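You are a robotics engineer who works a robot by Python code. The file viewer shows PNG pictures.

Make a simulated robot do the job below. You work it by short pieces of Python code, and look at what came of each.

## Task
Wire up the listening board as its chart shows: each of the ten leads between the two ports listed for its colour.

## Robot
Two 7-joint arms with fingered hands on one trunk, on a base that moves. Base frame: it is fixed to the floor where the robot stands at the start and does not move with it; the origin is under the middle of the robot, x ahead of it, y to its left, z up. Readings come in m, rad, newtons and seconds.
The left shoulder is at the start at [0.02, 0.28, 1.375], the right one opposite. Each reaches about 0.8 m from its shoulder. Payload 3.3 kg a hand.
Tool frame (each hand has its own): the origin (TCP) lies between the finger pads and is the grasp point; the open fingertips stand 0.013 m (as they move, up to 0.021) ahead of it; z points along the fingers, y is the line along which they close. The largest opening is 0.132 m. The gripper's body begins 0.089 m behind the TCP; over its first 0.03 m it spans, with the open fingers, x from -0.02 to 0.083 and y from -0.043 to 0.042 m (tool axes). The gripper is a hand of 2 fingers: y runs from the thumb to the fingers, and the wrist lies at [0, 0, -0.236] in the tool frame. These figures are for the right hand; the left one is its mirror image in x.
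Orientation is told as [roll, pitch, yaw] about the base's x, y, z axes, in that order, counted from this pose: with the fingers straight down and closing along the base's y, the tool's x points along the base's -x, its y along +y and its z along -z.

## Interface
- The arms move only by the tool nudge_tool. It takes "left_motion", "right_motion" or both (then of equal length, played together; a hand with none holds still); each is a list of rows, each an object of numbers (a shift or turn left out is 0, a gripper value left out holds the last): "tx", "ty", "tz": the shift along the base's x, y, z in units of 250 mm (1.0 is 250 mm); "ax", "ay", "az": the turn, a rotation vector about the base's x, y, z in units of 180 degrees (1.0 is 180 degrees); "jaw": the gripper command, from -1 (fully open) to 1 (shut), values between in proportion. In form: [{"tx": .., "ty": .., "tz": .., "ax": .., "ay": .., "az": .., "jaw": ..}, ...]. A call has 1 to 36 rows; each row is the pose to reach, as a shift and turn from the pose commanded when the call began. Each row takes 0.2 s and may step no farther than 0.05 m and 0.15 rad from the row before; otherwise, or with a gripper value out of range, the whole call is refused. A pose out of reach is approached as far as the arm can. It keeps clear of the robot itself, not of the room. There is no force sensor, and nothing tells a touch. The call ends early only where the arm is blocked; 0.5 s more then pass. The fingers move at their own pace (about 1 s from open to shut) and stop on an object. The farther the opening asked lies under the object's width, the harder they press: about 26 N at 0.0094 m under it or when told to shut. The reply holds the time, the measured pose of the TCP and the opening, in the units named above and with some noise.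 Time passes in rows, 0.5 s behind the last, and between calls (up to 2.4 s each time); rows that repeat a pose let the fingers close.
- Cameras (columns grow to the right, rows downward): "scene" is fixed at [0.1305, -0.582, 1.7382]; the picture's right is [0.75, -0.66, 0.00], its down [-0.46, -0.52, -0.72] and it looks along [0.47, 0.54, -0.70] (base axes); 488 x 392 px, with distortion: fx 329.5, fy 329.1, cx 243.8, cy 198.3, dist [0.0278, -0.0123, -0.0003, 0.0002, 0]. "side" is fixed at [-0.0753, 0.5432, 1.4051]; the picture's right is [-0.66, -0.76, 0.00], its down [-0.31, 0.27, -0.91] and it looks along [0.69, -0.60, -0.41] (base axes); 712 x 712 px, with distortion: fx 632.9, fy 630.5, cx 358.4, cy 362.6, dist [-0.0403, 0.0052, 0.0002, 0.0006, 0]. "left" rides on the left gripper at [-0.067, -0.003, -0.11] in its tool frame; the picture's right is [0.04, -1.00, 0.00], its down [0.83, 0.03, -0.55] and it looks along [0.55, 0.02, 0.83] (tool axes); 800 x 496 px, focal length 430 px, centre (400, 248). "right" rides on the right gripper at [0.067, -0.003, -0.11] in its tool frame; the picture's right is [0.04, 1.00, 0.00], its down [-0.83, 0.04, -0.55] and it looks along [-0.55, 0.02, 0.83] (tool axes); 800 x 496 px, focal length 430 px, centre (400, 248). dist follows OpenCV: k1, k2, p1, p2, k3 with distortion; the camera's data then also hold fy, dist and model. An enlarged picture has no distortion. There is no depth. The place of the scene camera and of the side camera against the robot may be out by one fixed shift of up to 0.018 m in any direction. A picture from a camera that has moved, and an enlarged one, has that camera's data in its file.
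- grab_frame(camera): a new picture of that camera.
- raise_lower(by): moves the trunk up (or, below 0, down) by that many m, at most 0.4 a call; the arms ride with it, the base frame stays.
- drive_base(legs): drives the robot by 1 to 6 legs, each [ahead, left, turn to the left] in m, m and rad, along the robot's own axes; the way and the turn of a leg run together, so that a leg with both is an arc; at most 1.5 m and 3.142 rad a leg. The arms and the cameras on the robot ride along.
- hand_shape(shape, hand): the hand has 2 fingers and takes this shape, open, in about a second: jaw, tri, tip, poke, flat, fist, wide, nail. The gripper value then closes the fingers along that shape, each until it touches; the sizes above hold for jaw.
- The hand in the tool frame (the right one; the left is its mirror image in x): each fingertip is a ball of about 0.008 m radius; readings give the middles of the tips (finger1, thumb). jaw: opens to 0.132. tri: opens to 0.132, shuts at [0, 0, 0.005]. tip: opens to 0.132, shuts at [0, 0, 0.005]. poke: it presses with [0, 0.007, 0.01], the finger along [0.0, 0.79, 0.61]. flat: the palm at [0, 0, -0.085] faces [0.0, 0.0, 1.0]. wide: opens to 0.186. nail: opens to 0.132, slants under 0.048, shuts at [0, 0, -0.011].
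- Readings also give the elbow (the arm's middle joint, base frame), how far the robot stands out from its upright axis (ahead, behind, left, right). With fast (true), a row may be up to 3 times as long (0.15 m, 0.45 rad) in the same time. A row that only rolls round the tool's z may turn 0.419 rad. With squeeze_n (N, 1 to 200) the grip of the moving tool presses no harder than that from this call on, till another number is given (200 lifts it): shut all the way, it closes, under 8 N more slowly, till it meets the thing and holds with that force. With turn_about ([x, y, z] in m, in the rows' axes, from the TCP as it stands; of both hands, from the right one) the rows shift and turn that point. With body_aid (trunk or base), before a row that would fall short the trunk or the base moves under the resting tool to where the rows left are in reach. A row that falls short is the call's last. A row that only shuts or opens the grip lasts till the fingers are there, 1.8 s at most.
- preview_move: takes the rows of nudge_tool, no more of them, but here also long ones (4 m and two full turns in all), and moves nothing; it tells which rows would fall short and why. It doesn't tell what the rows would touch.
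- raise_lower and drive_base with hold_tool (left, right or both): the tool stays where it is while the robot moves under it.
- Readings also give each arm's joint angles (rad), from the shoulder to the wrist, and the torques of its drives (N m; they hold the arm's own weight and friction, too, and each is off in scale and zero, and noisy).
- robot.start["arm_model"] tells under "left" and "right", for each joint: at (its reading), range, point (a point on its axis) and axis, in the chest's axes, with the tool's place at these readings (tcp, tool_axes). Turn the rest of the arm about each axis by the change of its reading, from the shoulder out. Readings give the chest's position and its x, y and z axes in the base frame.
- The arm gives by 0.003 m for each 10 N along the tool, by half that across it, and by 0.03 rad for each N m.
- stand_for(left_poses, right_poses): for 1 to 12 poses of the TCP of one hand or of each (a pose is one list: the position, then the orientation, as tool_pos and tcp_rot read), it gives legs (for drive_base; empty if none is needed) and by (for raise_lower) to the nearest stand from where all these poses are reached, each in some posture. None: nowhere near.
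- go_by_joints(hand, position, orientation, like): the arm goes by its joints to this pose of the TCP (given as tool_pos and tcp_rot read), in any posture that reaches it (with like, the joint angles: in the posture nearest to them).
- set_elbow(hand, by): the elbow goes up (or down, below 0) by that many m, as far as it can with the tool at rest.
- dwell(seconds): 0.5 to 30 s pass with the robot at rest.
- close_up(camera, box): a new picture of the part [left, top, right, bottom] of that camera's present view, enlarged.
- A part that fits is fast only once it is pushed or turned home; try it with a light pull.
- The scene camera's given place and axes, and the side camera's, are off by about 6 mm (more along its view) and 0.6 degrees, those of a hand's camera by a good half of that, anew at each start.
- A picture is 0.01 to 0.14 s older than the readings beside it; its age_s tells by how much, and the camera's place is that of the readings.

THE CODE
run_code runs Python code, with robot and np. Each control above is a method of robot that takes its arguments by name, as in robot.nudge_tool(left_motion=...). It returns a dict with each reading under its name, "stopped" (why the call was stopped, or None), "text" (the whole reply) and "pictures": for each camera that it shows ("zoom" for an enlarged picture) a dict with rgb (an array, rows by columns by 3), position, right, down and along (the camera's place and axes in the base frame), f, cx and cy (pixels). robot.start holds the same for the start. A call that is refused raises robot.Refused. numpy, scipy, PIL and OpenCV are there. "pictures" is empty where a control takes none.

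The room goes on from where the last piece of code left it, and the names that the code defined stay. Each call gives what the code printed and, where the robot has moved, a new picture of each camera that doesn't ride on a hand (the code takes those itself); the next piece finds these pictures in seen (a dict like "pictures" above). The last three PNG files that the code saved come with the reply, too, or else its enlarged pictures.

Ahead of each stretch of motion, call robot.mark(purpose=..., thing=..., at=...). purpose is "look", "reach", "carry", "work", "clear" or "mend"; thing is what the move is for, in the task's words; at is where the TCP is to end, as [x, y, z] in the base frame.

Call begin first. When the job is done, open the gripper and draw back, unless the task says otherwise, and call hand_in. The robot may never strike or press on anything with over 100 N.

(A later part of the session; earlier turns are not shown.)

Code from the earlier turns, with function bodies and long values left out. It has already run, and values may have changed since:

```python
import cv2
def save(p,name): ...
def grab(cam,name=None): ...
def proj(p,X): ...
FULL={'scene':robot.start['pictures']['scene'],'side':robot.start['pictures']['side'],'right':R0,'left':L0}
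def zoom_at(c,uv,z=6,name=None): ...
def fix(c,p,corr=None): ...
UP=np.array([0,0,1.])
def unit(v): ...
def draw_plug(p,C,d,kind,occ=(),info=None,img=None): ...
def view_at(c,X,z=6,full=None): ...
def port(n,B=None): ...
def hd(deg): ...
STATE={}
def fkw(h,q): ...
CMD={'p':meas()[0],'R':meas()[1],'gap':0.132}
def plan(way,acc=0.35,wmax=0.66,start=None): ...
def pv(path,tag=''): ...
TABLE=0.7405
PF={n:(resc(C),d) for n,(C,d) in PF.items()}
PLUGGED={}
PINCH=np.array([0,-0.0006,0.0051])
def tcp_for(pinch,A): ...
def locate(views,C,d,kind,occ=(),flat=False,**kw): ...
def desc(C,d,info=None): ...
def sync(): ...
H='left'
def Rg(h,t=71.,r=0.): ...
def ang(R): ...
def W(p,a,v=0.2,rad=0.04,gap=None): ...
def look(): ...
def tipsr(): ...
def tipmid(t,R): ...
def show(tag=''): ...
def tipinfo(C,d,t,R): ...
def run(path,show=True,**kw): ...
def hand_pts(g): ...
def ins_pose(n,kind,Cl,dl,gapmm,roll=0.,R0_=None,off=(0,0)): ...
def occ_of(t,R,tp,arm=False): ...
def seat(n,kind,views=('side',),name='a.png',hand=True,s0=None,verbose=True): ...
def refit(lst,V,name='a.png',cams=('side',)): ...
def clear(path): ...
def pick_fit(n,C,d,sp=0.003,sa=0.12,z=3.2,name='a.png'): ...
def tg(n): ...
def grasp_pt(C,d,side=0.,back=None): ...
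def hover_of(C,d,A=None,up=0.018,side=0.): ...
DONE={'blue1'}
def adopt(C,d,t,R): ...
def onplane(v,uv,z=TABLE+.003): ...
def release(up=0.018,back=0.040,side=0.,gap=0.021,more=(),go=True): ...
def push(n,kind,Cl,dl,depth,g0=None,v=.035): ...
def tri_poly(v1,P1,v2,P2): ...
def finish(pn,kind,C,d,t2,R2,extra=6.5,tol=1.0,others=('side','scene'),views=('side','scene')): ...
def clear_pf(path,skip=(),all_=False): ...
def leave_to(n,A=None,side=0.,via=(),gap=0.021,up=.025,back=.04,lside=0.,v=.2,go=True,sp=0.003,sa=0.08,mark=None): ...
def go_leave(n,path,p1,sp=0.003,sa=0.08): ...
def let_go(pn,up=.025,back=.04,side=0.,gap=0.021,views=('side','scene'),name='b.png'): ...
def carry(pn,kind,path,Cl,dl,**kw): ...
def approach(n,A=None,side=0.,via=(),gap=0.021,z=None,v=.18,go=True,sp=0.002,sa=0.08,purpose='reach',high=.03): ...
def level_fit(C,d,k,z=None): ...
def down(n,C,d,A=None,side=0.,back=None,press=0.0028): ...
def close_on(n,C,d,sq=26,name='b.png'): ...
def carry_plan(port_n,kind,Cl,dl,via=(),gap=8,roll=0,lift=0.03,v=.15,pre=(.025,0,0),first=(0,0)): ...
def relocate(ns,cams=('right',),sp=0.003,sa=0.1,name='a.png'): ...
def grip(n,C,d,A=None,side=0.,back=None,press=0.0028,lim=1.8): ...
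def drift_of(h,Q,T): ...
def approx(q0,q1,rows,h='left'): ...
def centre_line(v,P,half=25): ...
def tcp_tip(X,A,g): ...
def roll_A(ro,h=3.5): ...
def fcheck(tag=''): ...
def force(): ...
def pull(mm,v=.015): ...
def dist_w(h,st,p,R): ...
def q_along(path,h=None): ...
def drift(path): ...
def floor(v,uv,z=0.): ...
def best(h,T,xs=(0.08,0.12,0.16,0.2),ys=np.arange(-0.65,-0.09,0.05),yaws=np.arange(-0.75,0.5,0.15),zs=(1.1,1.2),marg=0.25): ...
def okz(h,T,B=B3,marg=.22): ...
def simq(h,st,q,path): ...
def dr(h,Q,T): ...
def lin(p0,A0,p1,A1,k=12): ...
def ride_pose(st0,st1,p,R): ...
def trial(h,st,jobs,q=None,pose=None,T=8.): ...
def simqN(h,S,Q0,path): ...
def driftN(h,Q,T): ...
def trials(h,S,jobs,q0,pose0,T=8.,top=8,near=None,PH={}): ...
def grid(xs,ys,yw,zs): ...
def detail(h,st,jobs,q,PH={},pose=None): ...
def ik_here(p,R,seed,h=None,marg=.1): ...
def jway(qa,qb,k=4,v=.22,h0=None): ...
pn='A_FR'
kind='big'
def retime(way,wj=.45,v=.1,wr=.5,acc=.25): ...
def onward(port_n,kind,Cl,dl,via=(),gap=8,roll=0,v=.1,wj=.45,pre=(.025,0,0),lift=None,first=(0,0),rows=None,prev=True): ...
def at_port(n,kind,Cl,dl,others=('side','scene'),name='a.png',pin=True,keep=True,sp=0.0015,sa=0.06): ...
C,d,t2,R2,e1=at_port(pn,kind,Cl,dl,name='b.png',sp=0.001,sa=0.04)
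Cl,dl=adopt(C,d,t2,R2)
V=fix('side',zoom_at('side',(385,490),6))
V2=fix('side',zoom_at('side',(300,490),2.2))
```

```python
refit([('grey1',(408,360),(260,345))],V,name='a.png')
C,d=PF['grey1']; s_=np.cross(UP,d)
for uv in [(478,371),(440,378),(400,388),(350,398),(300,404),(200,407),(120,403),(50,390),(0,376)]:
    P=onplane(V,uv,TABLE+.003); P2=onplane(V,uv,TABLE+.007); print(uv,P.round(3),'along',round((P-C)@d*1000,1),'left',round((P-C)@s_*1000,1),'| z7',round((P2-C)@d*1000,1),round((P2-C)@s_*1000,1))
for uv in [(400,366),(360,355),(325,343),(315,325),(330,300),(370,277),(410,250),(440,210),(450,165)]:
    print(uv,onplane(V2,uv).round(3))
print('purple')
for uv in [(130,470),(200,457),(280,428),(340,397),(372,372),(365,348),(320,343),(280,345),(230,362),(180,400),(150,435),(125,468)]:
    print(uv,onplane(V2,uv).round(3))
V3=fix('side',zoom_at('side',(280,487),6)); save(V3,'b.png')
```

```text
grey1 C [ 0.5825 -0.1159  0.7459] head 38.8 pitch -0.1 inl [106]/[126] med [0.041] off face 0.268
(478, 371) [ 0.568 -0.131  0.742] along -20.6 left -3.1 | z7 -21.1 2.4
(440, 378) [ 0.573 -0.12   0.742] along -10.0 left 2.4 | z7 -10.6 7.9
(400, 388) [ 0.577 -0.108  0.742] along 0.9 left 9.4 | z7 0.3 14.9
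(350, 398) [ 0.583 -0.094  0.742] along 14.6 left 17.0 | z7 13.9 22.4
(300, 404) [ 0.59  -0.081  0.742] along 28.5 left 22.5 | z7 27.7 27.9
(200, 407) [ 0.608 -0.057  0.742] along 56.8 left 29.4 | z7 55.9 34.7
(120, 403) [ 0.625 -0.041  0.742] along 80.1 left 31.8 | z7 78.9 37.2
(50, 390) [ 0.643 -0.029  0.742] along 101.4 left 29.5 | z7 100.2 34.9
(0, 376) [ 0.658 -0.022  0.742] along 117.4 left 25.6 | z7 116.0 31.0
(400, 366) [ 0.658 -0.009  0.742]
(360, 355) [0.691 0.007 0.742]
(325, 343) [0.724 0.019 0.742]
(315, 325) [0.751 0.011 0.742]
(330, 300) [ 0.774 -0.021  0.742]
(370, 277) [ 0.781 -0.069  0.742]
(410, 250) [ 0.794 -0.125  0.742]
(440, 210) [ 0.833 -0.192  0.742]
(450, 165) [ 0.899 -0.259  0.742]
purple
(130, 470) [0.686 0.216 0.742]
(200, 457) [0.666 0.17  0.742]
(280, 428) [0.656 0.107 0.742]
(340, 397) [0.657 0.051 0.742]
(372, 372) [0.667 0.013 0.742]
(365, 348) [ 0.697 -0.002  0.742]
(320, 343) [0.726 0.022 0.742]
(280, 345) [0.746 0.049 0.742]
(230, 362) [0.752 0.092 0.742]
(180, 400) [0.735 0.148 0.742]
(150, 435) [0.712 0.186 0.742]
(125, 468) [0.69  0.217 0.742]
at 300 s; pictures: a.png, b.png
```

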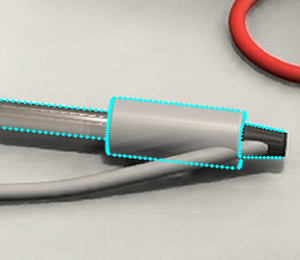

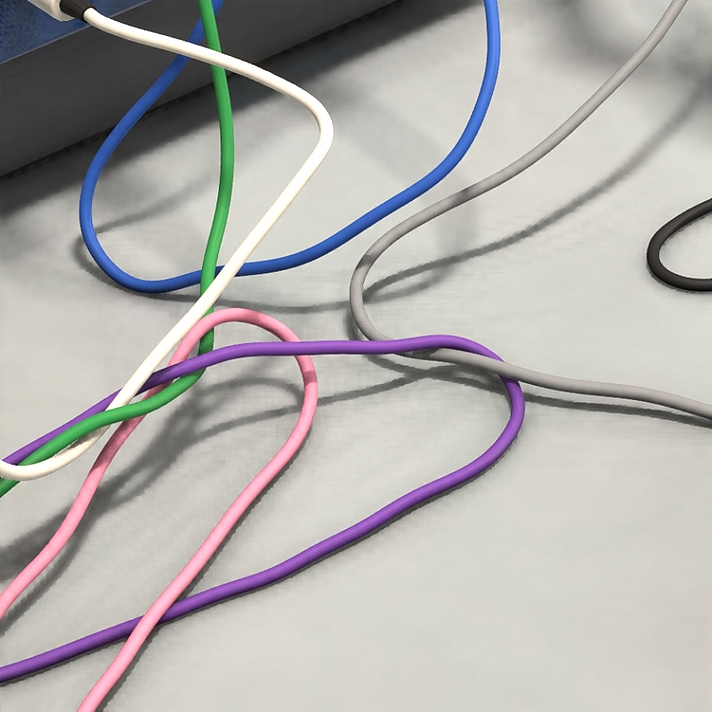

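```python
print('red',[onplane(V,uv)[:2].round(3).tolist() for uv in [(680,213),(560,225),(480,243),(455,275),(480,310),(560,320),(680,295)]])
print('black',[onplane(V,uv)[:2].round(3).tolist() for uv in [(20,245),(60,268),(200,250),(350,207),(500,157),(690,95)]])
C,d=PF['grey1']; Bt=C-.022*d; print(Bt, PINCH)
def pinpose(Bt,h,tilt=58,z=.0088,r=.052):
    G=Bt+r*hd(h); G[2]=TABLE+z; return tcp_for(G,[h,tilt,0])
rel_path=release(go=False)
for h0,h1,tl in ((39,-60,58),(39,-45,58),(39,-45,45),(39,-60,45)):
    st=dict(p=rel_path[-1][0],R=rel_path[-1][1],gap=.021)
    way=[W(pinpose(Bt,h0,tl)+[0,0,.06],[h0,tl,0],v=.15,rad=.04),W(pinpose(Bt,h0,tl),[h0,tl,0],v=.05,rad=.001)]
    way+=[W(pinpose(Bt,h,tl),[h,tl,0],v=.08,rad=.01) for h in np.linspace(h0,h1,8)[1:]]
    Cn=Bt+.022*hd(h1); way+=[W(tcp_for(grasp_pt(Cn,hd(h1)),[h1,71.5,0]),[h1,71.5,0],v=.05)]
    path=rel_path+plan(way,start=st); Q=q_along(path); e=[np.linalg.norm(fkw(H,q)[0]-x[0]) for q,x in zip(Q[1:],path)]
    print(h0,h1,tl,len(path),clear(path[3:]),'maxerr',round(max(e),4)); print(Q[::5].round(2)); pv(path)
```

```text
red [[0.586, -0.238], [0.606, -0.205], [0.615, -0.179], [0.608, -0.161], [0.59, -0.153], [0.571, -0.168], [0.556, -0.205]]
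black [[0.707, -0.069], [0.69, -0.071], [0.669, -0.11], [0.656, -0.161], [0.646, -0.218], [0.632, -0.293]]
[ 0.56531675 -0.12970625  0.74595366] [ 0.     -0.0006  0.0051]
lag 4.8 {'board': (8.5, 'T0', 0), 'table': (98.1, 'T0', 0), 'plugs': (63.6, 'F1', 'A_FRONT', 0)}
39 -60 58 60 {'board': (14.6, 'T0', 0), 'table': (0.3, 'T0', 56), 'plugs': (66.2, 'F1', 'A_FRONT', 0)} maxerr 0.0232
[[-0.02 -0.12  0.17  1.87  0.81 -0.48  1.31]
 [-0.05 -0.15  0.14  1.92  0.84 -0.46  1.27]
 [-0.13 -0.37  0.05  2.05  1.05 -0.29  1.11]
 [-0.34 -0.37 -0.18  2.03  1.44 -0.15  1.42]
 [-0.29 -0.37 -0.13  1.77  1.44 -0.16  1.64]
 [-0.41 -0.3  -0.25  1.87  1.35 -0.18  1.55]
 [-0.56 -0.14 -0.33  1.97  1.18 -0.24  1.58]
 [-0.68  0.06 -0.37  2.03  1.01 -0.28  1.66]
 [-0.76  0.29 -0.38  2.06  0.82 -0.29  1.79]
 [-0.82  0.52 -0.37  2.06  0.65 -0.23  1.93]
 [-0.85  0.74 -0.35  2.03  0.49 -0.12  2.05]
 [-0.88  0.81 -0.36  1.92  0.46  0.13  2.09]
 [-0.89  0.71 -0.37  1.74  0.53  0.44  2.1 ]]
 60 left hand would fall short: row 7, 8, 9, 10, 11, 12, 13, 14, 15, 16 (row 7: the arm would meet the robot's body; short by 0.007 m and 0.017 rad; another posture of the arm reaches the last pose; with body_aid the robot looks for a place from which the rows are in reach)
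39 -45 58 55 {'board': (14.6, 'T0', 0), 'table': (0.3, 'T0', 51), 'plugs': (66.2, 'F1', 'A_FRONT', 0)} maxerr 0.0232
[[-0.02 -0.12  0.17  1.87  0.81 -0.48  1.31]
 [-0.05 -0.15  0.14  1.92  0.84 -0.46  1.27]
 [-0.13 -0.37  0.05  2.05  1.05 -0.29  1.11]
 [-0.34 -0.37 -0.18  2.03  1.44 -0.15  1.42]
 [-0.29 -0.37 -0.13  1.77  1.44 -0.16  1.63]
 [-0.41 -0.3  -0.25  1.87  1.35 -0.18  1.55]
 [-0.56 -0.14 -0.33  1.97  1.18 -0.24  1.58]
 [-0.68  0.06 -0.37  2.03  1.01 -0.28  1.66]
 [-0.76  0.29 -0.38  2.06  0.82 -0.29  1.79]
 [-0.82  0.52 -0.37  2.06  0.65 -0.23  1.93]
 [-0.87  0.61 -0.38  1.98  0.6  -0.01  2.  ]
 [-0.88  0.52 -0.4   1.79  0.67  0.32  2.03]]
 55 left hand would fall short: row 8, 9, 10, 11, 12, 13, 14, 15, 16, 17, 18 (row 8: the arm would meet the robot's body; short by 0.036 m and 0.105 rad; another posture of the arm reaches the last pose; with body_aid the robot looks for a place from which the rows are in reach)
39 -45 45 62 {'board': (14.6, 'T0', 0), 'table': (0.3, 'T0', 56), 'plugs': (66.2, 'F1', 'A_FRONT', 0)} maxerr 0.0304
[[-0.02 -0.12  0.17  1.87  0.81 -0.48  1.31]
 [-0.05 -0.15  0.14  1.92  0.84 -0.46  1.27]
 [-0.09 -0.37  0.07  2.09  1.1  -0.38  1.02]
 [-0.33 -0.37 -0.1   2.18  1.44 -0.4   1.26]
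 [-0.29 -0.37 -0.06  1.98  1.44 -0.42  1.43]
 [-0.36 -0.34 -0.15  2.08  1.39 -0.46  1.28]
 [-0.51 -0.19 -0.22  2.16  1.21 -0.57  1.32]
 [-0.63  0.01 -0.27  2.21  0.99 -0.66  1.46]
 [-0.74  0.27 -0.27  2.23  0.73 -0.69  1.7 ]
 [-0.81  0.55 -0.25  2.23  0.47 -0.64  1.96]
 [-0.88  0.66 -0.24  2.17  0.4  -0.41  2.02]
 [-0.93  0.58 -0.28  2.04  0.49 -0.09  1.97]
 [-0.92  0.5  -0.3   1.87  0.54  0.23  1.98]]
 62 left hand would fall short: row 7, 8, 9, 10, 11, 12, 13, 14, 15, 16, 17 (row 7: the arm would meet the robot's body; short by 0.028 m and 0.105 rad; another posture of the arm reaches the last pose; with body_aid the robot looks for a place from which the rows are in reach)
39 -60 45 67 {'board': (14.6, 'T0', 0), 'table': (0.3, 'T0', 61), 'plugs': (66.2, 'F1', 'A_FRONT', 0)} maxerr 0.0303
[[-0.02 -0.12  0.17  1.87  0.81 -0.48  1.31]
 [-0.05 -0.15  0.14  1.92  0.84 -0.46  1.27]
 [-0.09 -0.37  0.07  2.09  1.1  -0.38  1.02]
 [-0.33 -0.37 -0.1   2.19  1.44 -0.4   1.26]
 [-0.29 -0.37 -0.06  1.98  1.44 -0.42  1.43]
 [-0.36 -0.34 -0.15  2.08  1.39 -0.46  1.28]
 [-0.51 -0.19 -0.22  2.15  1.21 -0.57  1.32]
 [-0.63  0.01 -0.27  2.21  0.99 -0.66  1.46]
 [-0.74  0.27 -0.27  2.23  0.73 -0.69  1.7 ]
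 [-0.81  0.55 -0.25  2.23  0.47 -0.64  1.96]
 [-0.86  0.79 -0.22  2.2   0.27 -0.51  2.14]
 [-0.91  0.87 -0.21  2.13  0.24 -0.27  2.13]
 [-0.95  0.78 -0.23  1.99  0.34  0.04  2.06]
 [-0.93  0.69 -0.26  1.82  0.39  0.35  2.04]]
 67 left hand would fall short: row 7, 8, 9, 10, 11, 12, 13, 14, 15 (row 7: the arm would meet the robot's body; short by 0.045 m and 0.157 rad; another posture of the arm reaches the last pose; with body_aid the robot looks for a place from which the rows are in reach)
at 300 s; pictures: scene, side
```

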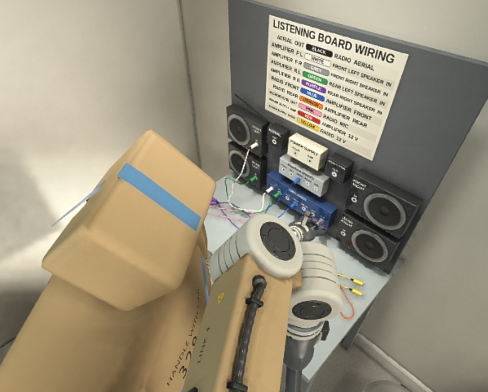

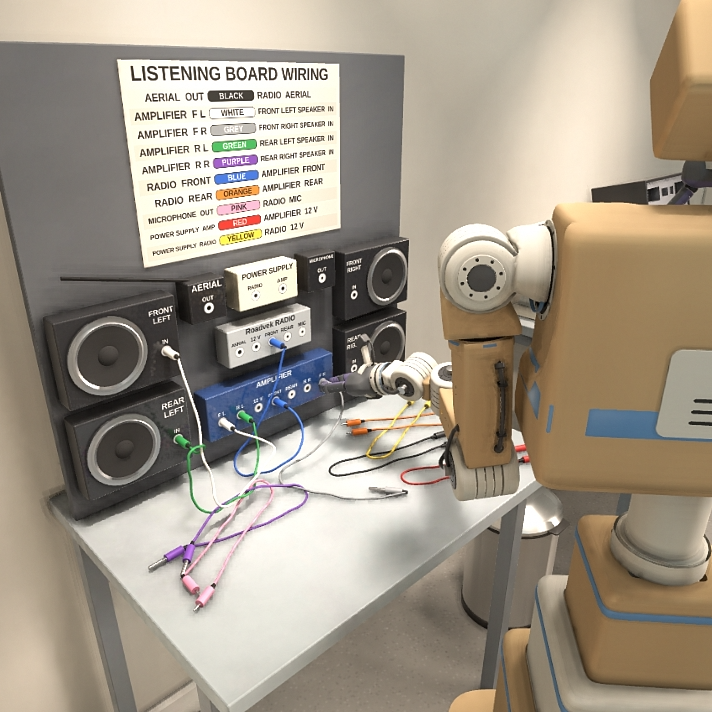

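```python
C,d=PF['grey1']; s_=np.cross(UP,d); Gm=C+.027*d-.0015*s_; Gm[2]=TABLE+.0088
for h0,tl in ((0,62),(8,62),(15,62),(22,62),(15,70)):
    st=dict(p=rel_path[-1][0],R=rel_path[-1][1],gap=.021); A=[h0,tl,0]; p1=tcp_for(Gm,A)
    way=[W(p1+[0,0,.05],A,v=.15,rad=.04),W(p1,A,v=.05,rad=.001)]
    path=rel_path+plan(way,start=st); Q=q_along(path); e=[np.linalg.norm(fkw(H,q)[0]-x[0]) for q,x in zip(Q[1:],path)]
    print(h0,tl,len(path),'maxerr',round(max(e),4),Q[-1].round(2),Q[:,1].min().round(2)); pv(path)
```

```text
0 62 20 maxerr 0.0003 [-0.79 -0.24 -0.09  2.    0.71 -0.05  1.64] -0.27
 20 every row is in reach
8 62 20 maxerr 0.0003 [-0.7  -0.35 -0.09  1.97  0.82 -0.03  1.59] -0.37
 20 every row is in reach
15 62 20 maxerr 0.0003 [-0.6  -0.35 -0.15  1.91  1.03 -0.03  1.6 ] -0.37
 20 every row is in reach
22 62 20 maxerr 0.0004 [-0.49 -0.36 -0.2   1.85  1.22 -0.04  1.61] -0.37
 20 left hand would fall short: row 14, 15, 16, 17, 18, 19, 20 (row 14: the arm would meet the robot's body; short by 0.022 m and 0.035 rad; the last pose is in reach with the trunk moved by 0.1 m; with body_aid the robot looks for a place from which the rows are in reach)
15 70 20 maxerr 0.0003 [-0.57 -0.37 -0.13  1.75  1.03  0.18  1.71] -0.37
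 20 every row is in reach
at 300 s; pictures: scene, side
```

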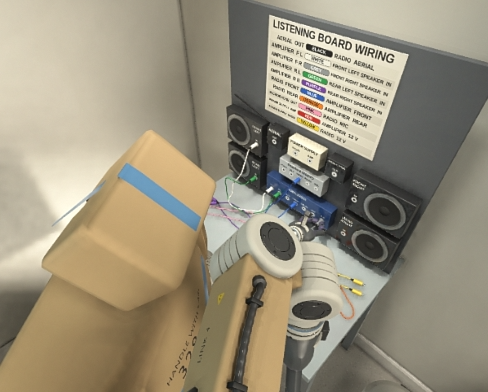

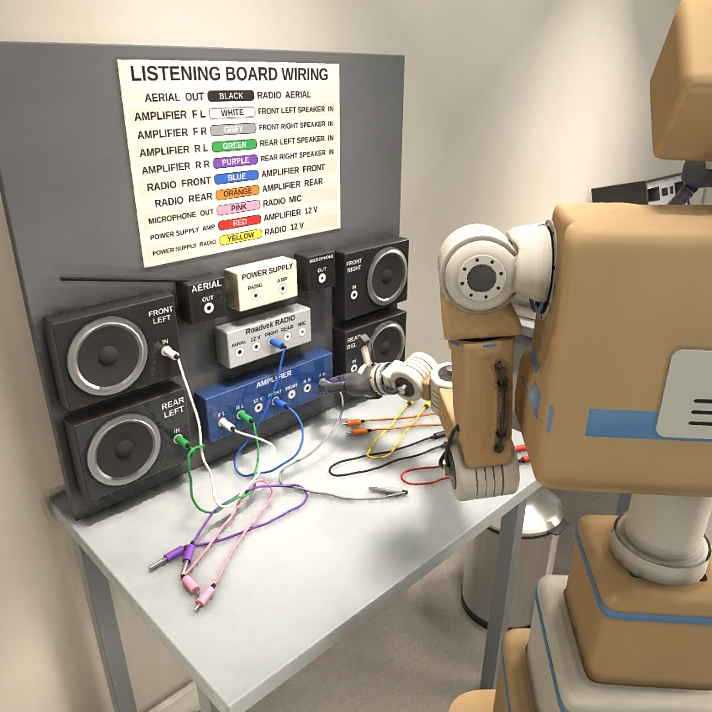

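```python
PLUGGED['A_FR']='grey'
rel_path=release(up=.02,back=.045,go=False,more=[]) 
A=[13,62,0]; p1=tcp_for(Gm,A)
robot.mark(purpose='clear',thing='grey plug, seated',at=[float(x) for x in rel_path[-1][0]]); run(rel_path)
for c in ('side','scene'): FULL[c]=grab(c)
seat('A_FR','big',views=('side','scene'),name='b.png')
relocate(['grey1'],cams=('side',))
C,d=PF['grey1']; s_=np.cross(UP,d); Gm=C+.029*d-.0012*s_; Gm[2]=TABLE+.0088; p1=tcp_for(Gm,A)
t,R=sync()
path=plan([W(p1+[0,0,.055],A,v=.17,rad=.04,gap=.017),W(p1+[0,0,.018],A,v=.08)]); print(clear(path),clear_pf(path)); ok=pv(path+[(p1,Rg(*A),.017)])
if ok:
    robot.mark(purpose='reach',thing='grey lead, loose plug (folded against its cord)',at=[float(x) for x in p1]); run(path)
    for c in ('side','scene'): FULL[c]=grab(c)
    C,d,info=pick_fit('grey1',C,d,sp=.002,sa=.08,z=2.0); t,R=show()
```

```text
lag 4.8 {'board': (8.5, 'T0', 0), 'table': (98.1, 'T0', 0), 'plugs': (3.9, 'T0', 'A_FR', 0)}
t 302.5 rows 7 at [ 0.7833 -0.1731  0.8683] [ 4.8 68.2 -0.1] err [-3.7 -0.   0.9] gap 0.0218 q [-0.12 -0.16  0.02  2.05  0.97 -0.46  1.18]
A_FR stands out by mm [-0.7, -0.9, -1.5]
grey1 C [ 0.5822 -0.1159  0.7459] head 38.9 pitch -0.2 inl [106]/[129] med [0.041]
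{'board': (64.6, 'T0', 0), 'table': (18.7, 'T0', 9), 'plugs': (29.7, 'T0', 'A_FR', 0)} [(12.6, 'T0', 'grey1', 9), (99.2, 'T0', 'orange1', 1)]
 11 every row is in reach
t 304.9 rows 10 at [ 0.6031 -0.1     0.7694] [12.9 62.6  0.1] err [ 2.  -1.   0.8] gap 0.018 q [-0.59 -0.11 -0.41  1.98  1.32 -0.14  1.62]
grey1 C [ 0.5805 -0.1158  0.7459] head 39.7 pitch 0.7 inl [64]/[75] med [0.035]
 pic [ 0.6026 -0.0993  0.7699] [12.9 62.6  0.2] err [ 1.6 -0.2  1.4] tips [[16.7, 4.9], [-18.0, 4.0]]
at 305 s; pictures: scene, side, b.png, a.png
```

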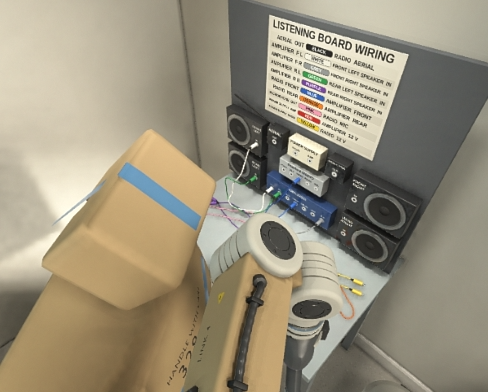

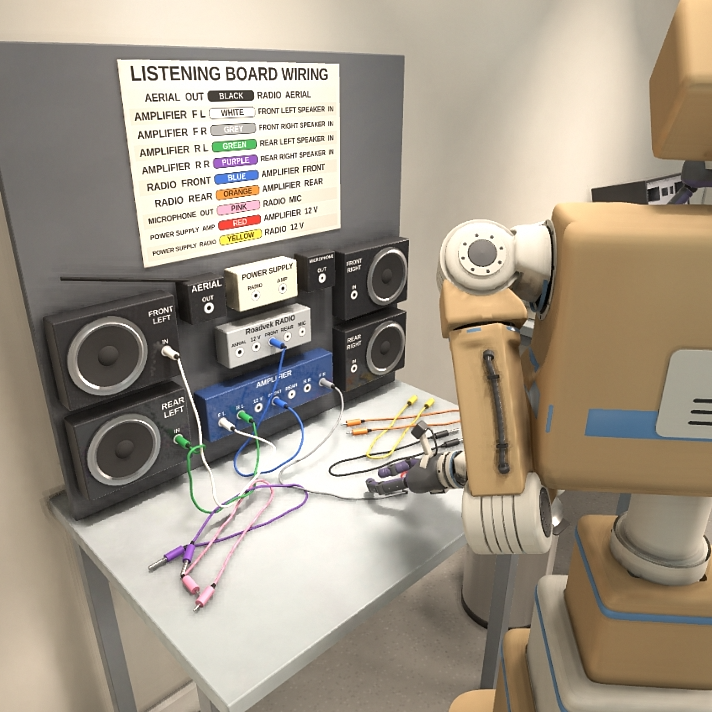

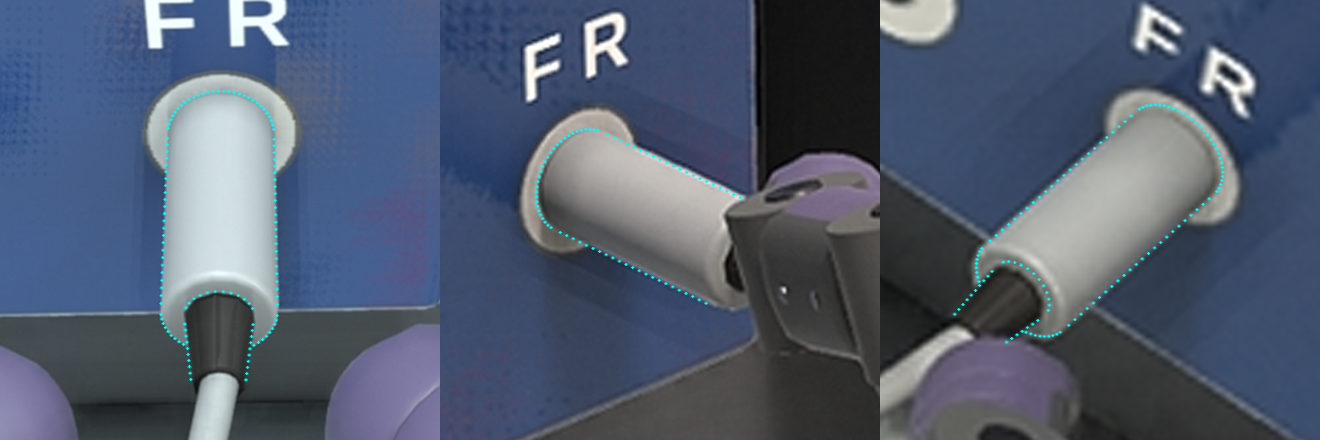

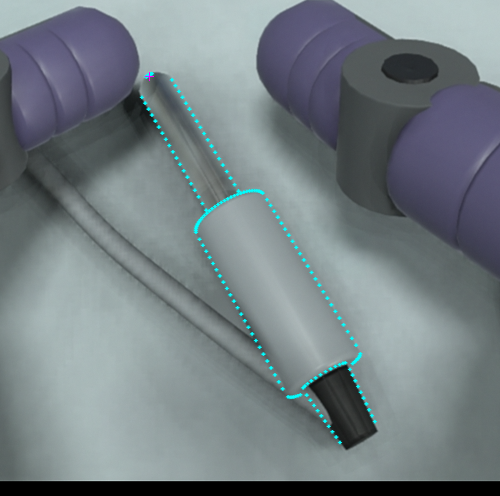

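```python
p,t,R=look(); v=view_at(H,C+.02*d,1.8); s_=np.cross(UP,d)
im=np.ascontiguousarray(v['rgb']).copy()
for a in range(-20,70,10):
    for l in range(-30,40,10):
        X=C+a/1000*d+l/1000*s_; X[2]=TABLE+.002; q=proj(v,X); cv2.circle(im,(int(q[0]),int(q[1])),2,(255,0,0) if (a==30 or l==0) else (255,255,0),-1)
save(im,'a.png')
Gm=C+.029*d-.0012*s_; Gm[2]=TABLE+.0088; A=[13,62,0]; p1=tcp_for(Gm,A)
c,r,nm=hand_pts(.017); Xw=c@Rg(*A).T+p1
for x,rr,n_ in list(zip(Xw,r,nm))[:14]: print(n_,round((x-C)@d*1000,1),round((x-C)@s_*1000,1),round((x[2]-TABLE)*1000,1),rr)
print(clear_pf([(p1,Rg(*A),.017)]))
```

```text
wrist -159.6 94.9 122.0 0.056
flange -103.9 66.8 88.7 0.034
palm -51.9 62.8 62.8 0.023
palm -69.8 27.1 62.8 0.023
palm -68.4 69.0 72.2 0.023
palm -84.6 36.8 72.2 0.023
cam -32.0 30.8 122.0 0.026
F0 36.3 13.4 8.8 0.008
F0 35.5 18.8 10.5 0.0083
F0 34.7 24.1 12.2 0.0086
F0 33.9 29.5 13.9 0.0089
F0 33.0 34.8 15.5 0.0092
F1 33.0 34.8 15.5 0.0092
F1 28.5 40.7 19.1 0.009649999999999999
[(2.3, 'T0', 'grey1', 0), (140.6, 'T1', 'black1', 0)]
at 305 s; pictures: a.png
```

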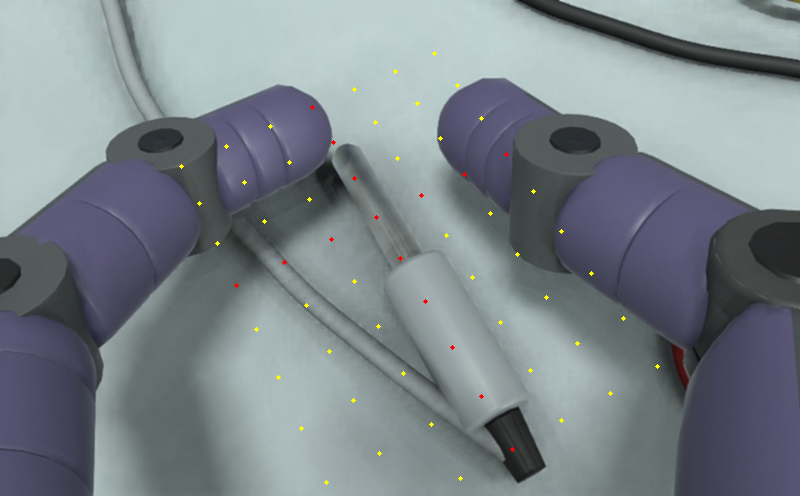

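```python
t,R=sync(); Bt=C-.022*d; A=[13,58,0]; ZP=.0094
Gm=C+.029*d-.0012*s_; Gm[2]=TABLE+ZP; p1=tcp_for(Gm,A)
def pinG(Bt,h,r=.052): G=Bt+r*hd(h); G[2]=TABLE+ZP; return G
path=plan([W(p1+[0,0,.008],A,v=.05,rad=.004),W(p1,A,v=.03)])
st=dict(p=p1,R=Rg(*A),gap=.017)
path2=plan([W(tcp_for(pinG(Bt,27),A),A,v=.04,rad=.005,gap=.013),W(tcp_for(pinG(Bt,13),A),A,v=.04,gap=.006)],start=st); path2+=[(path2[-1][0],path2[-1][1],0.0)]*2
print(clear(path+path2)); ok=pv(path+path2)
if ok:
    robot.mark(purpose='work',thing='swing the grey plug clear of its cord, by the pin',at=[float(x) for x in tcp_for(pinG(np.array([.59,-.114,0]),-42),[-42,58,0])])
    run(path+path2,squeeze_n=8)
    p,t,R=look(); save(view_at(H,C+.02*d,1.8),'a.png'); show()
```

```text
{'board': (233.6, 'T0', 7), 'table': (1.3, 'T0', 3), 'plugs': (209.2, 'T0', 'A_FRONT', 0)}
 10 every row is in reach
t 307.5 rows 10 at [ 0.6098 -0.118   0.7499] [12.9 57.6 -0.1] err [-0.1  0.5 -1.6] gap 0.0062 q [-0.51 -0.13 -0.39  1.95  1.32 -0.25  1.58]
 pic [ 0.6095 -0.1186  0.7515] [12.9 57.7 -0. ] err [-0.4 -0.  -0. ] tips [[6.3, 2.6], [-8.6, 3.0]]
at 307 s; pictures: scene, side, a.png
```

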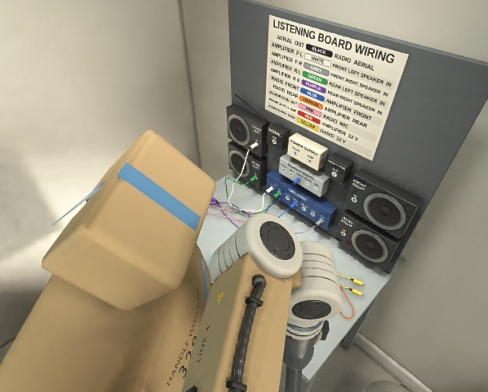

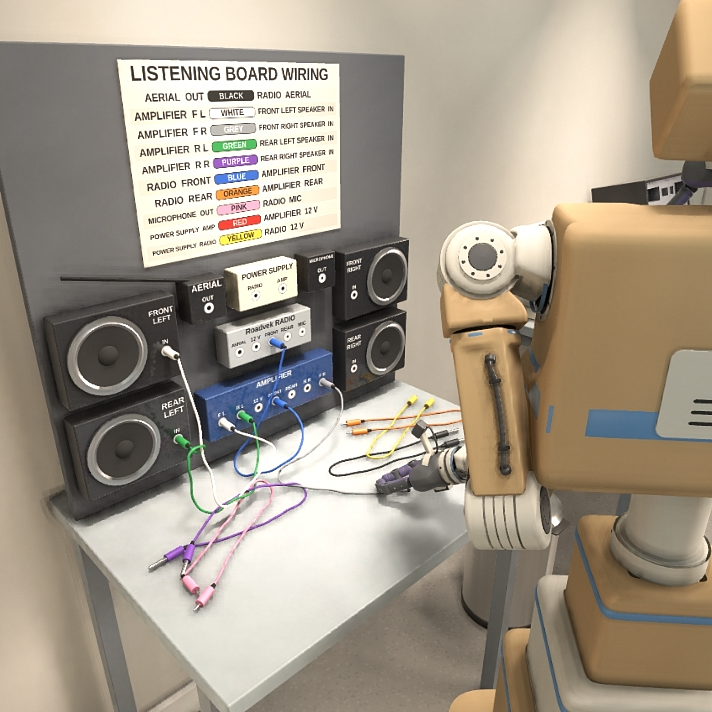

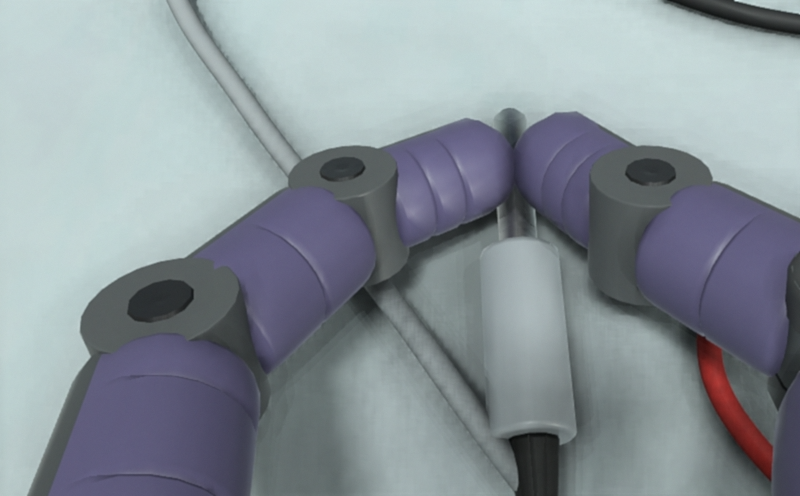

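```python
p,t,R=look(); occ=occ_of(t,R,tipsr()); C0=pinG(Bt,13)-.03*hd(15); C0[2]=TABLE+.007; v=view_at(H,C0,2.0)
C1,d1,info=locate([v],C0,unit(hd(15)+[0,0,-.1]),'big',occ,sp=.003,sa=.1); print(desc(C1,d1,info)); tipinfo(C1,d1,t,R); print('boot',C1-.022*d1,'was',Bt); print(STATE[H+'_finger_gap'],tipmid(t,R)[2]-TABLE)
save(draw_plug(v,C1,d1,'big',occ),'a.png')
v2=view_at(H,C0+.02*hd(15),1.0); save(v2,'b.png')
```

```text
C [ 0.5839 -0.1268  0.7486] head 15.4 pitch -5.7 inl [88]/[90] med [0.032]
tip along 29.1 radial 8.5 up 4.4; tip along 28.9 radial 8.8 up 4.3; 
boot [ 0.56275472 -0.13257152  0.75073869] was [ 0.56361646 -0.12981611  0.74564737]
0.0062 0.0106483655018359
at 307 s; pictures: a.png, b.png
```

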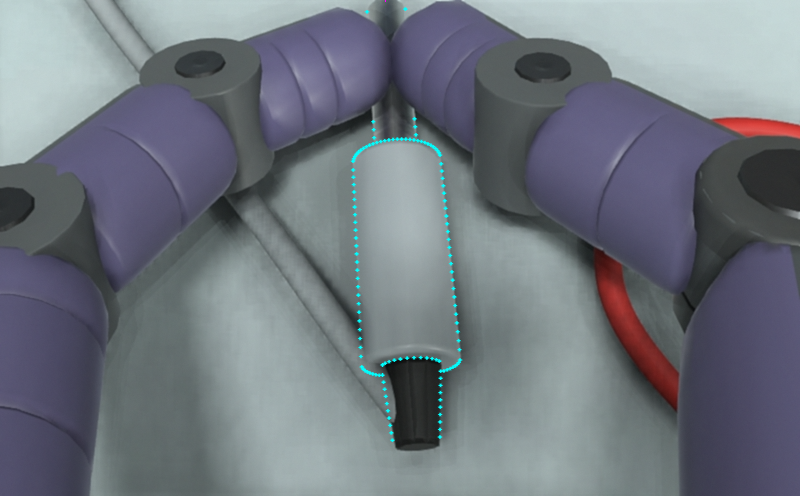

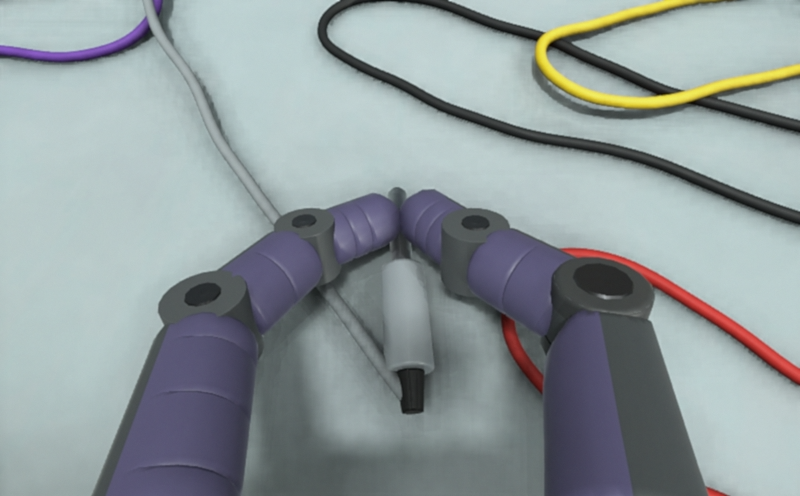

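```python
B0=C1-.022*d1; B1=np.array([.590,-.114,0]); ZP=.0098; way=[]
for f in np.linspace(0,1,7)[1:]:
    h=13+f*(-44-13); Bf=B0+(B1-B0)*f; way.append(W(tcp_for(pinG(Bf,h+2,.051),[h,58,0]),[h,58,0],v=.08,rad=.02))
path=plan(way,wmax=.55); print(clear(path),len(path)); ok=pv(path)
if ok:
    run(path); p,t,R=look(); occ=occ_of(t,R,tipsr()); C0=B1+.022*hd(-42); C0[2]=TABLE+.008; v=view_at(H,C0,2.0)
    C1,d1,info=locate([v],C0,unit(hd(-42)+[0,0,-.1]),'big',occ,sp=.003,sa=.1); print(desc(C1,d1,info)); tipinfo(C1,d1,t,R)
    save(draw_plug(view_at(H,C0,1.0),C1,d1,'big',occ),'a.png')
```

```text
{'board': (205.7, 'F0', 23), 'table': (1.4, 'T0', 0), 'plugs': (176.7, 'F1', 'A_FRONT', 23)} 24
 24 every row is in reach
t 312.5 rows 24 at [ 0.6286 -0.1434  0.7534] [-43.4  57.7   0.1] err [3.4 1.3 1.5] gap 0.0013 q [-0.86  0.77 -0.35  2.04  0.6  -0.18  2.13]
C [ 0.6009 -0.1252  0.7489] head -36.0 pitch -5.8 inl [81]/[89] med [0.028]
tip along 36.5 radial 8.1 up 6.0; tip along 33.7 radial 8.0 up 6.7;
at 312 s; pictures: scene, side, a.png
```

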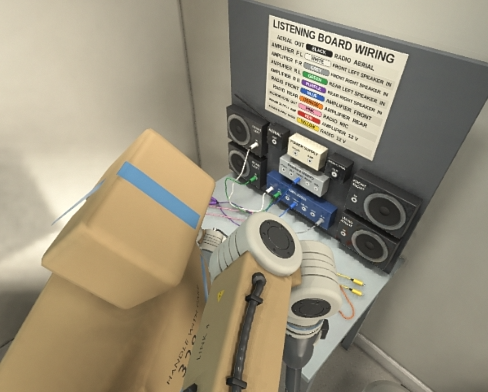

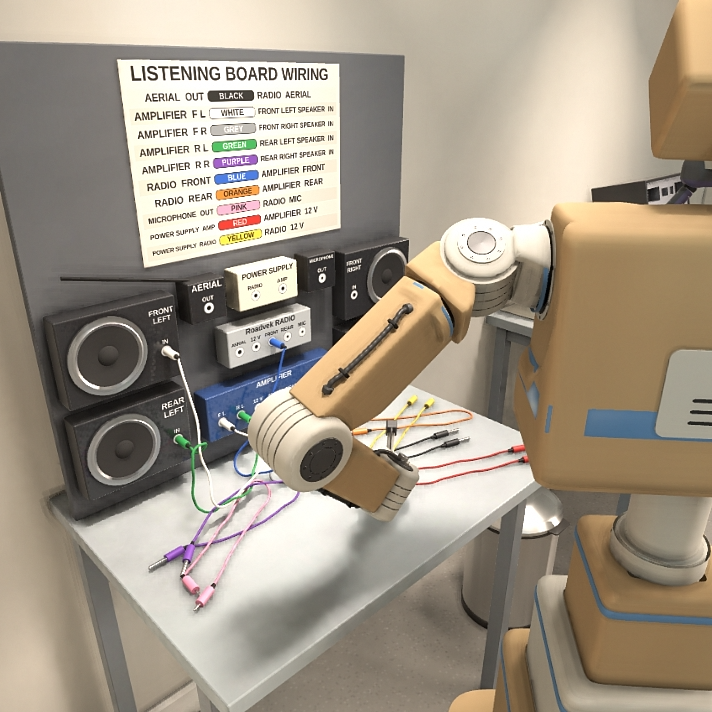

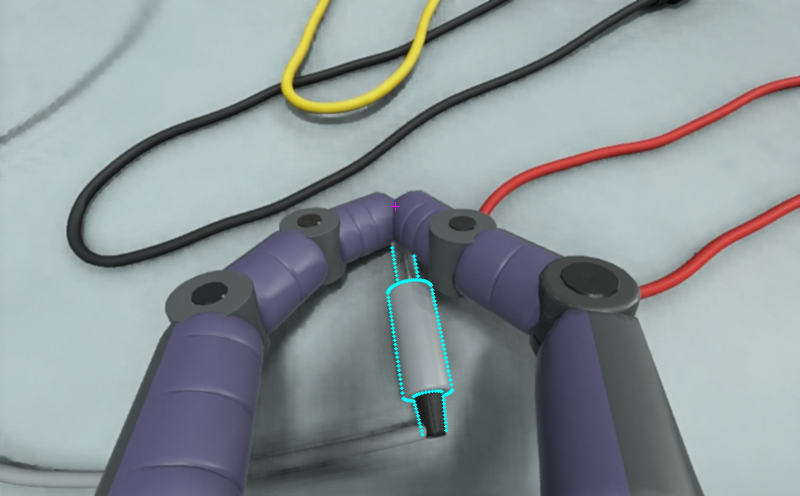

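```python
Cg=C1.copy(); Cg[2]=TABLE+.0065; dg=unit(d1*[1,1,0]); PF['grey1']=(Cg,dg); A=[-38,69,0]
ph,_=hover_of(Cg,dg,A,up=.012); p1=tcp_for(grasp_pt(Cg,dg),A)
path=[(CMD['p'],CMD['R'],.010),(CMD['p']+[0,0,.001],CMD['R'],.021)]; st=dict(p=path[-1][0],R=CMD['R'],gap=.021)
path+=plan([W(st['p']+[0,0,.010]-.008*dg,ang(CMD['R'])+[1,2,0],v=.06,rad=.01),W(ph,A,v=.07)],start=st); print(clear(path),clear_pf(path[2:],all_=True)); ok=pv(path+[(p1,Rg(*A),.021)])
if ok:
    robot.mark(purpose='reach',thing='grey lead, plug',at=[float(x) for x in p1]); run(path,squeeze_n=26)
    for c in ('side','scene'): FULL[c]=grab(c)
    C,d,info=pick_fit('grey1',Cg,dg,sp=.004,sa=.15,z=2.2); t,R=show(); save(view_at(H,C,1.0),'b.png')
```

```text
{'board': (204.3, 'F0', 1), 'table': (1.7, 'T0', 0), 'plugs': (175.4, 'F1', 'A_FRONT', 1)} [(7.4, 'F0', 'grey1', 2), (124.8, 'T0', 'black1', 0)]
 9 every row is in reach
t 314.8 rows 8 at [ 0.5897 -0.1145  0.7613] [-37.9  68.8  -0. ] err [ 1.   0.7 -0.3] gap 0.0201 q [-0.93  0.55 -0.41  1.89  0.78  0.19  2.05]
grey1 C [ 0.5975 -0.1259  0.7459] head -31.3 pitch 0.4 inl [94]/[112] med [0.028]
 pic [ 0.5897 -0.1144  0.7601] [-37.8  68.8   0. ] err [ 0.9  0.7 -1.6] tips [[18.2, 5.1], [-18.5, 5.3]]
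at 315 s; pictures: scene, side, a.png, b.png
```

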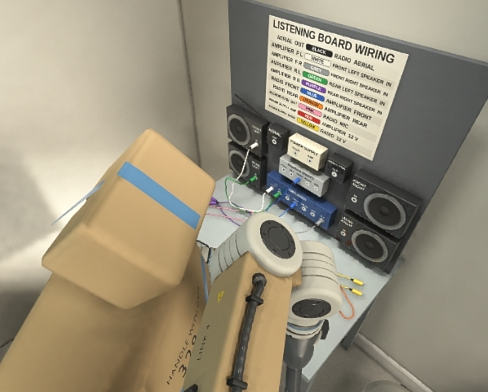

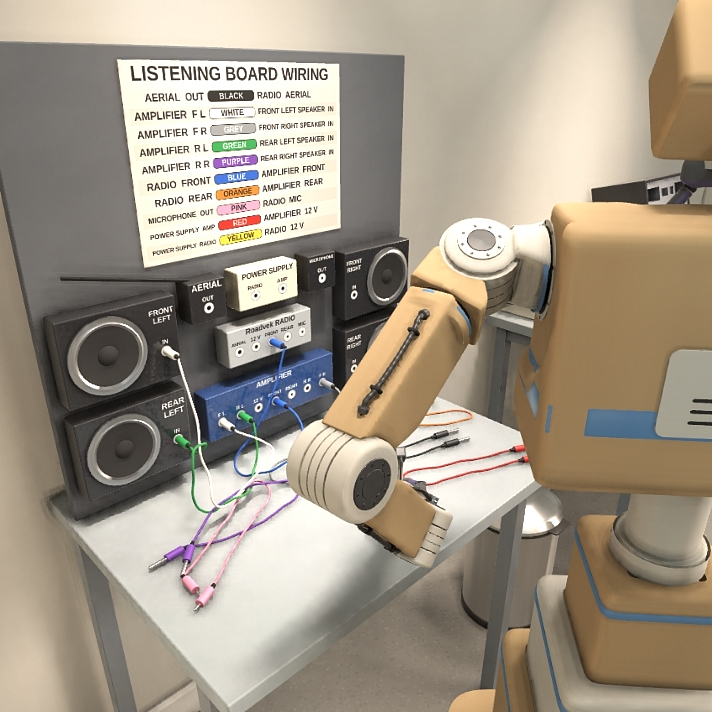

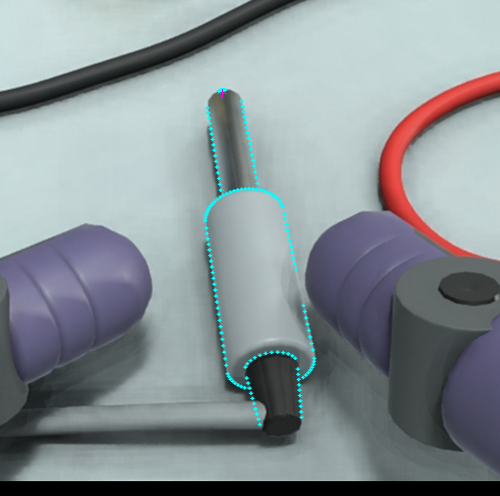

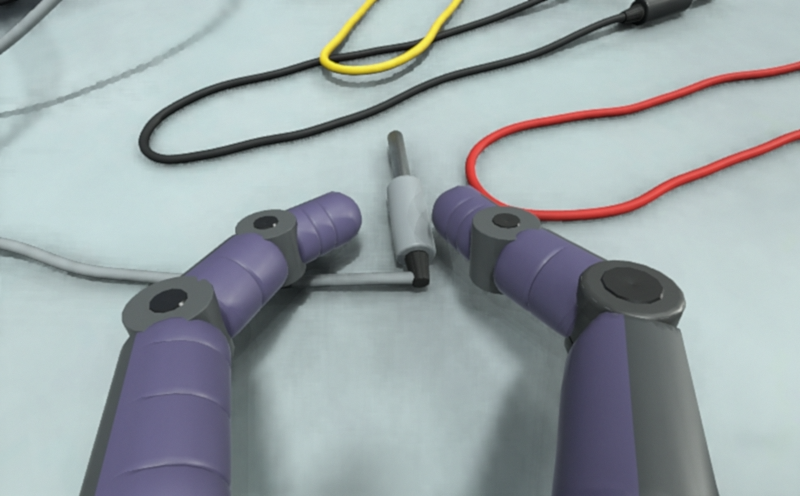

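```python
Cl,dl=grip('grey1',C,d,A=[-39.5,69.5,0],back=0.003)
print(Cl,dl,STATE[H+'_finger_gap']); save(view_at(H,C,1.0),'a.png')
```

```text
t 316.1 rows 4 at [ 0.5932 -0.1213  0.75  ] [-39.4  69.6  -0.3] err [ 1.6 -0.5  3.2] gap 0.0213 q [-0.88  0.54 -0.41  1.82  0.75  0.22  2.08]
down C [ 0.5963 -0.1258  0.7477] head -31.5 pitch 0.1 inl [91]/[100] med [0.022]
tip along 1.3 radial 18.5 up -0.3; tip along -3.3 radial 17.9 up 0.8; 
pad above axis 0.2 pad above table by pose 8.5 8.9
t 317.0 rows 2 at [ 0.5914 -0.1212  0.7486] [-39.5  69.6  -0.3] err [-0.2 -0.4  1.8] gap 0.0039 q [-0.89  0.54 -0.41  1.82  0.75  0.23  2.08]
held C [ 0.5979 -0.1269  0.7462] head -29.5 pitch 1.4 inl [80]/[88] med [0.036]
tip along -0.0 radial 13.1 up 1.6; tip along -5.4 radial 13.1 up 1.8; 
[ 0.00089692 -0.00069245  0.00943498] [-0.36638618  0.17895033  0.91309252] 0.0039
at 317 s; pictures: scene, side, b.png, a.png
```

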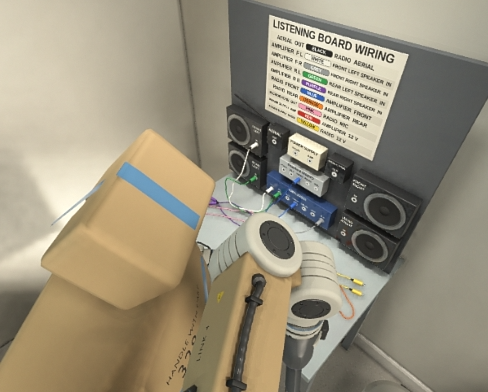

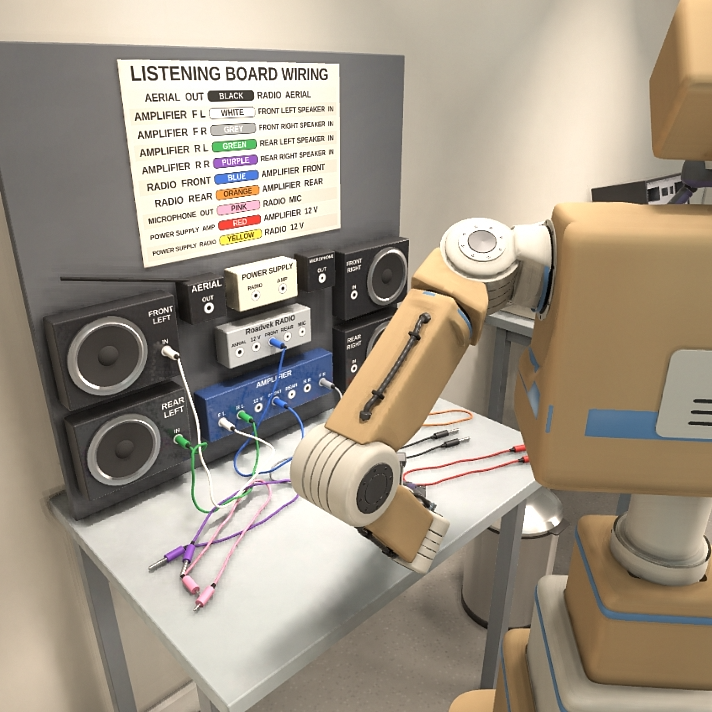

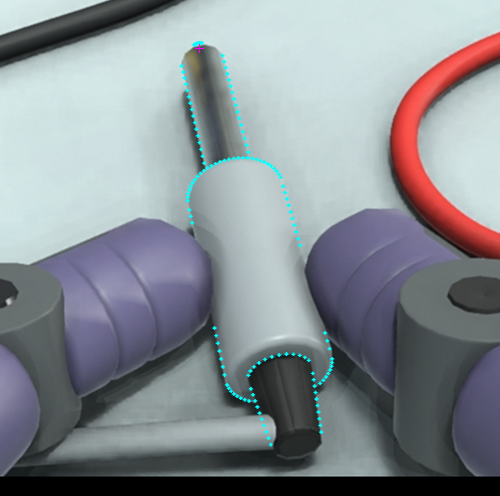

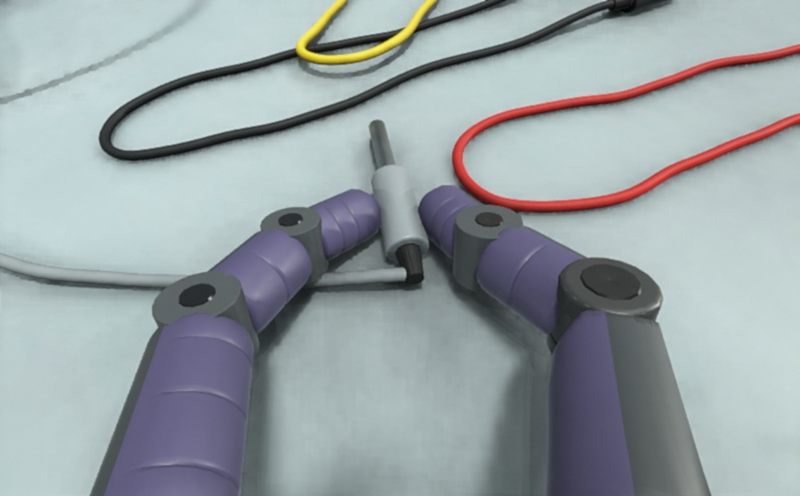

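```python
pn='S_FR'; kind='big'; print(port(pn))
path,ok=onward(pn,kind,Cl,dl,via=[],gap=8,lift=.04,first=(.01,-.005),rows=36,pre=(.03,0,-.005))
Q=q_along(path); print(Q[::5].round(2)); print([x[0].round(3).tolist() for x in path[::6]])
```

```text
[ 0.85932343 -0.25959148  1.00934532]
31 {'board': (43.1, 'F0', 28), 'table': (33.0, 'T0', 0), 'plugs': (118.3, 'F0', 'A_FR', 12)} pin (4.8, 30) seated (151.1, 'F1', 'R_FRONT', 1) drift (-0.021, 0.137, array([ 0.38, -0.31, -0.  ,  2.26,  1.35, -0.71,  0.32]))
 32 left hand would fall short: row 25, 26, 27, 28, 29, 30, 31 (row 25: the arm would meet the robot's body; short by 0.011 m and 0.017 rad; another posture of the arm reaches the last pose; with body_aid the robot looks for a place from which the rows are in reach)
[[-0.89  0.54 -0.41  1.82  0.75  0.23  2.08]
 [-0.92  0.6  -0.37  2.12  0.78 -0.02  1.97]
 [-0.75  0.48 -0.34  2.36  0.84 -0.37  1.7 ]
 [-0.49  0.24 -0.31  2.47  0.96 -0.62  1.31]
 [-0.22 -0.04 -0.24  2.48  1.11 -0.73  0.86]
 [ 0.09 -0.29 -0.14  2.43  1.27 -0.7   0.45]
 [ 0.37 -0.33 -0.02  2.28  1.35 -0.69  0.31]]
[[0.592, -0.121, 0.754], [0.637, -0.155, 0.834], [0.684, -0.193, 0.896], [0.717, -0.221, 0.94], [0.748, -0.247, 0.982], [0.798, -0.261, 1.014]]
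at 317 s; pictures: scene, side
```

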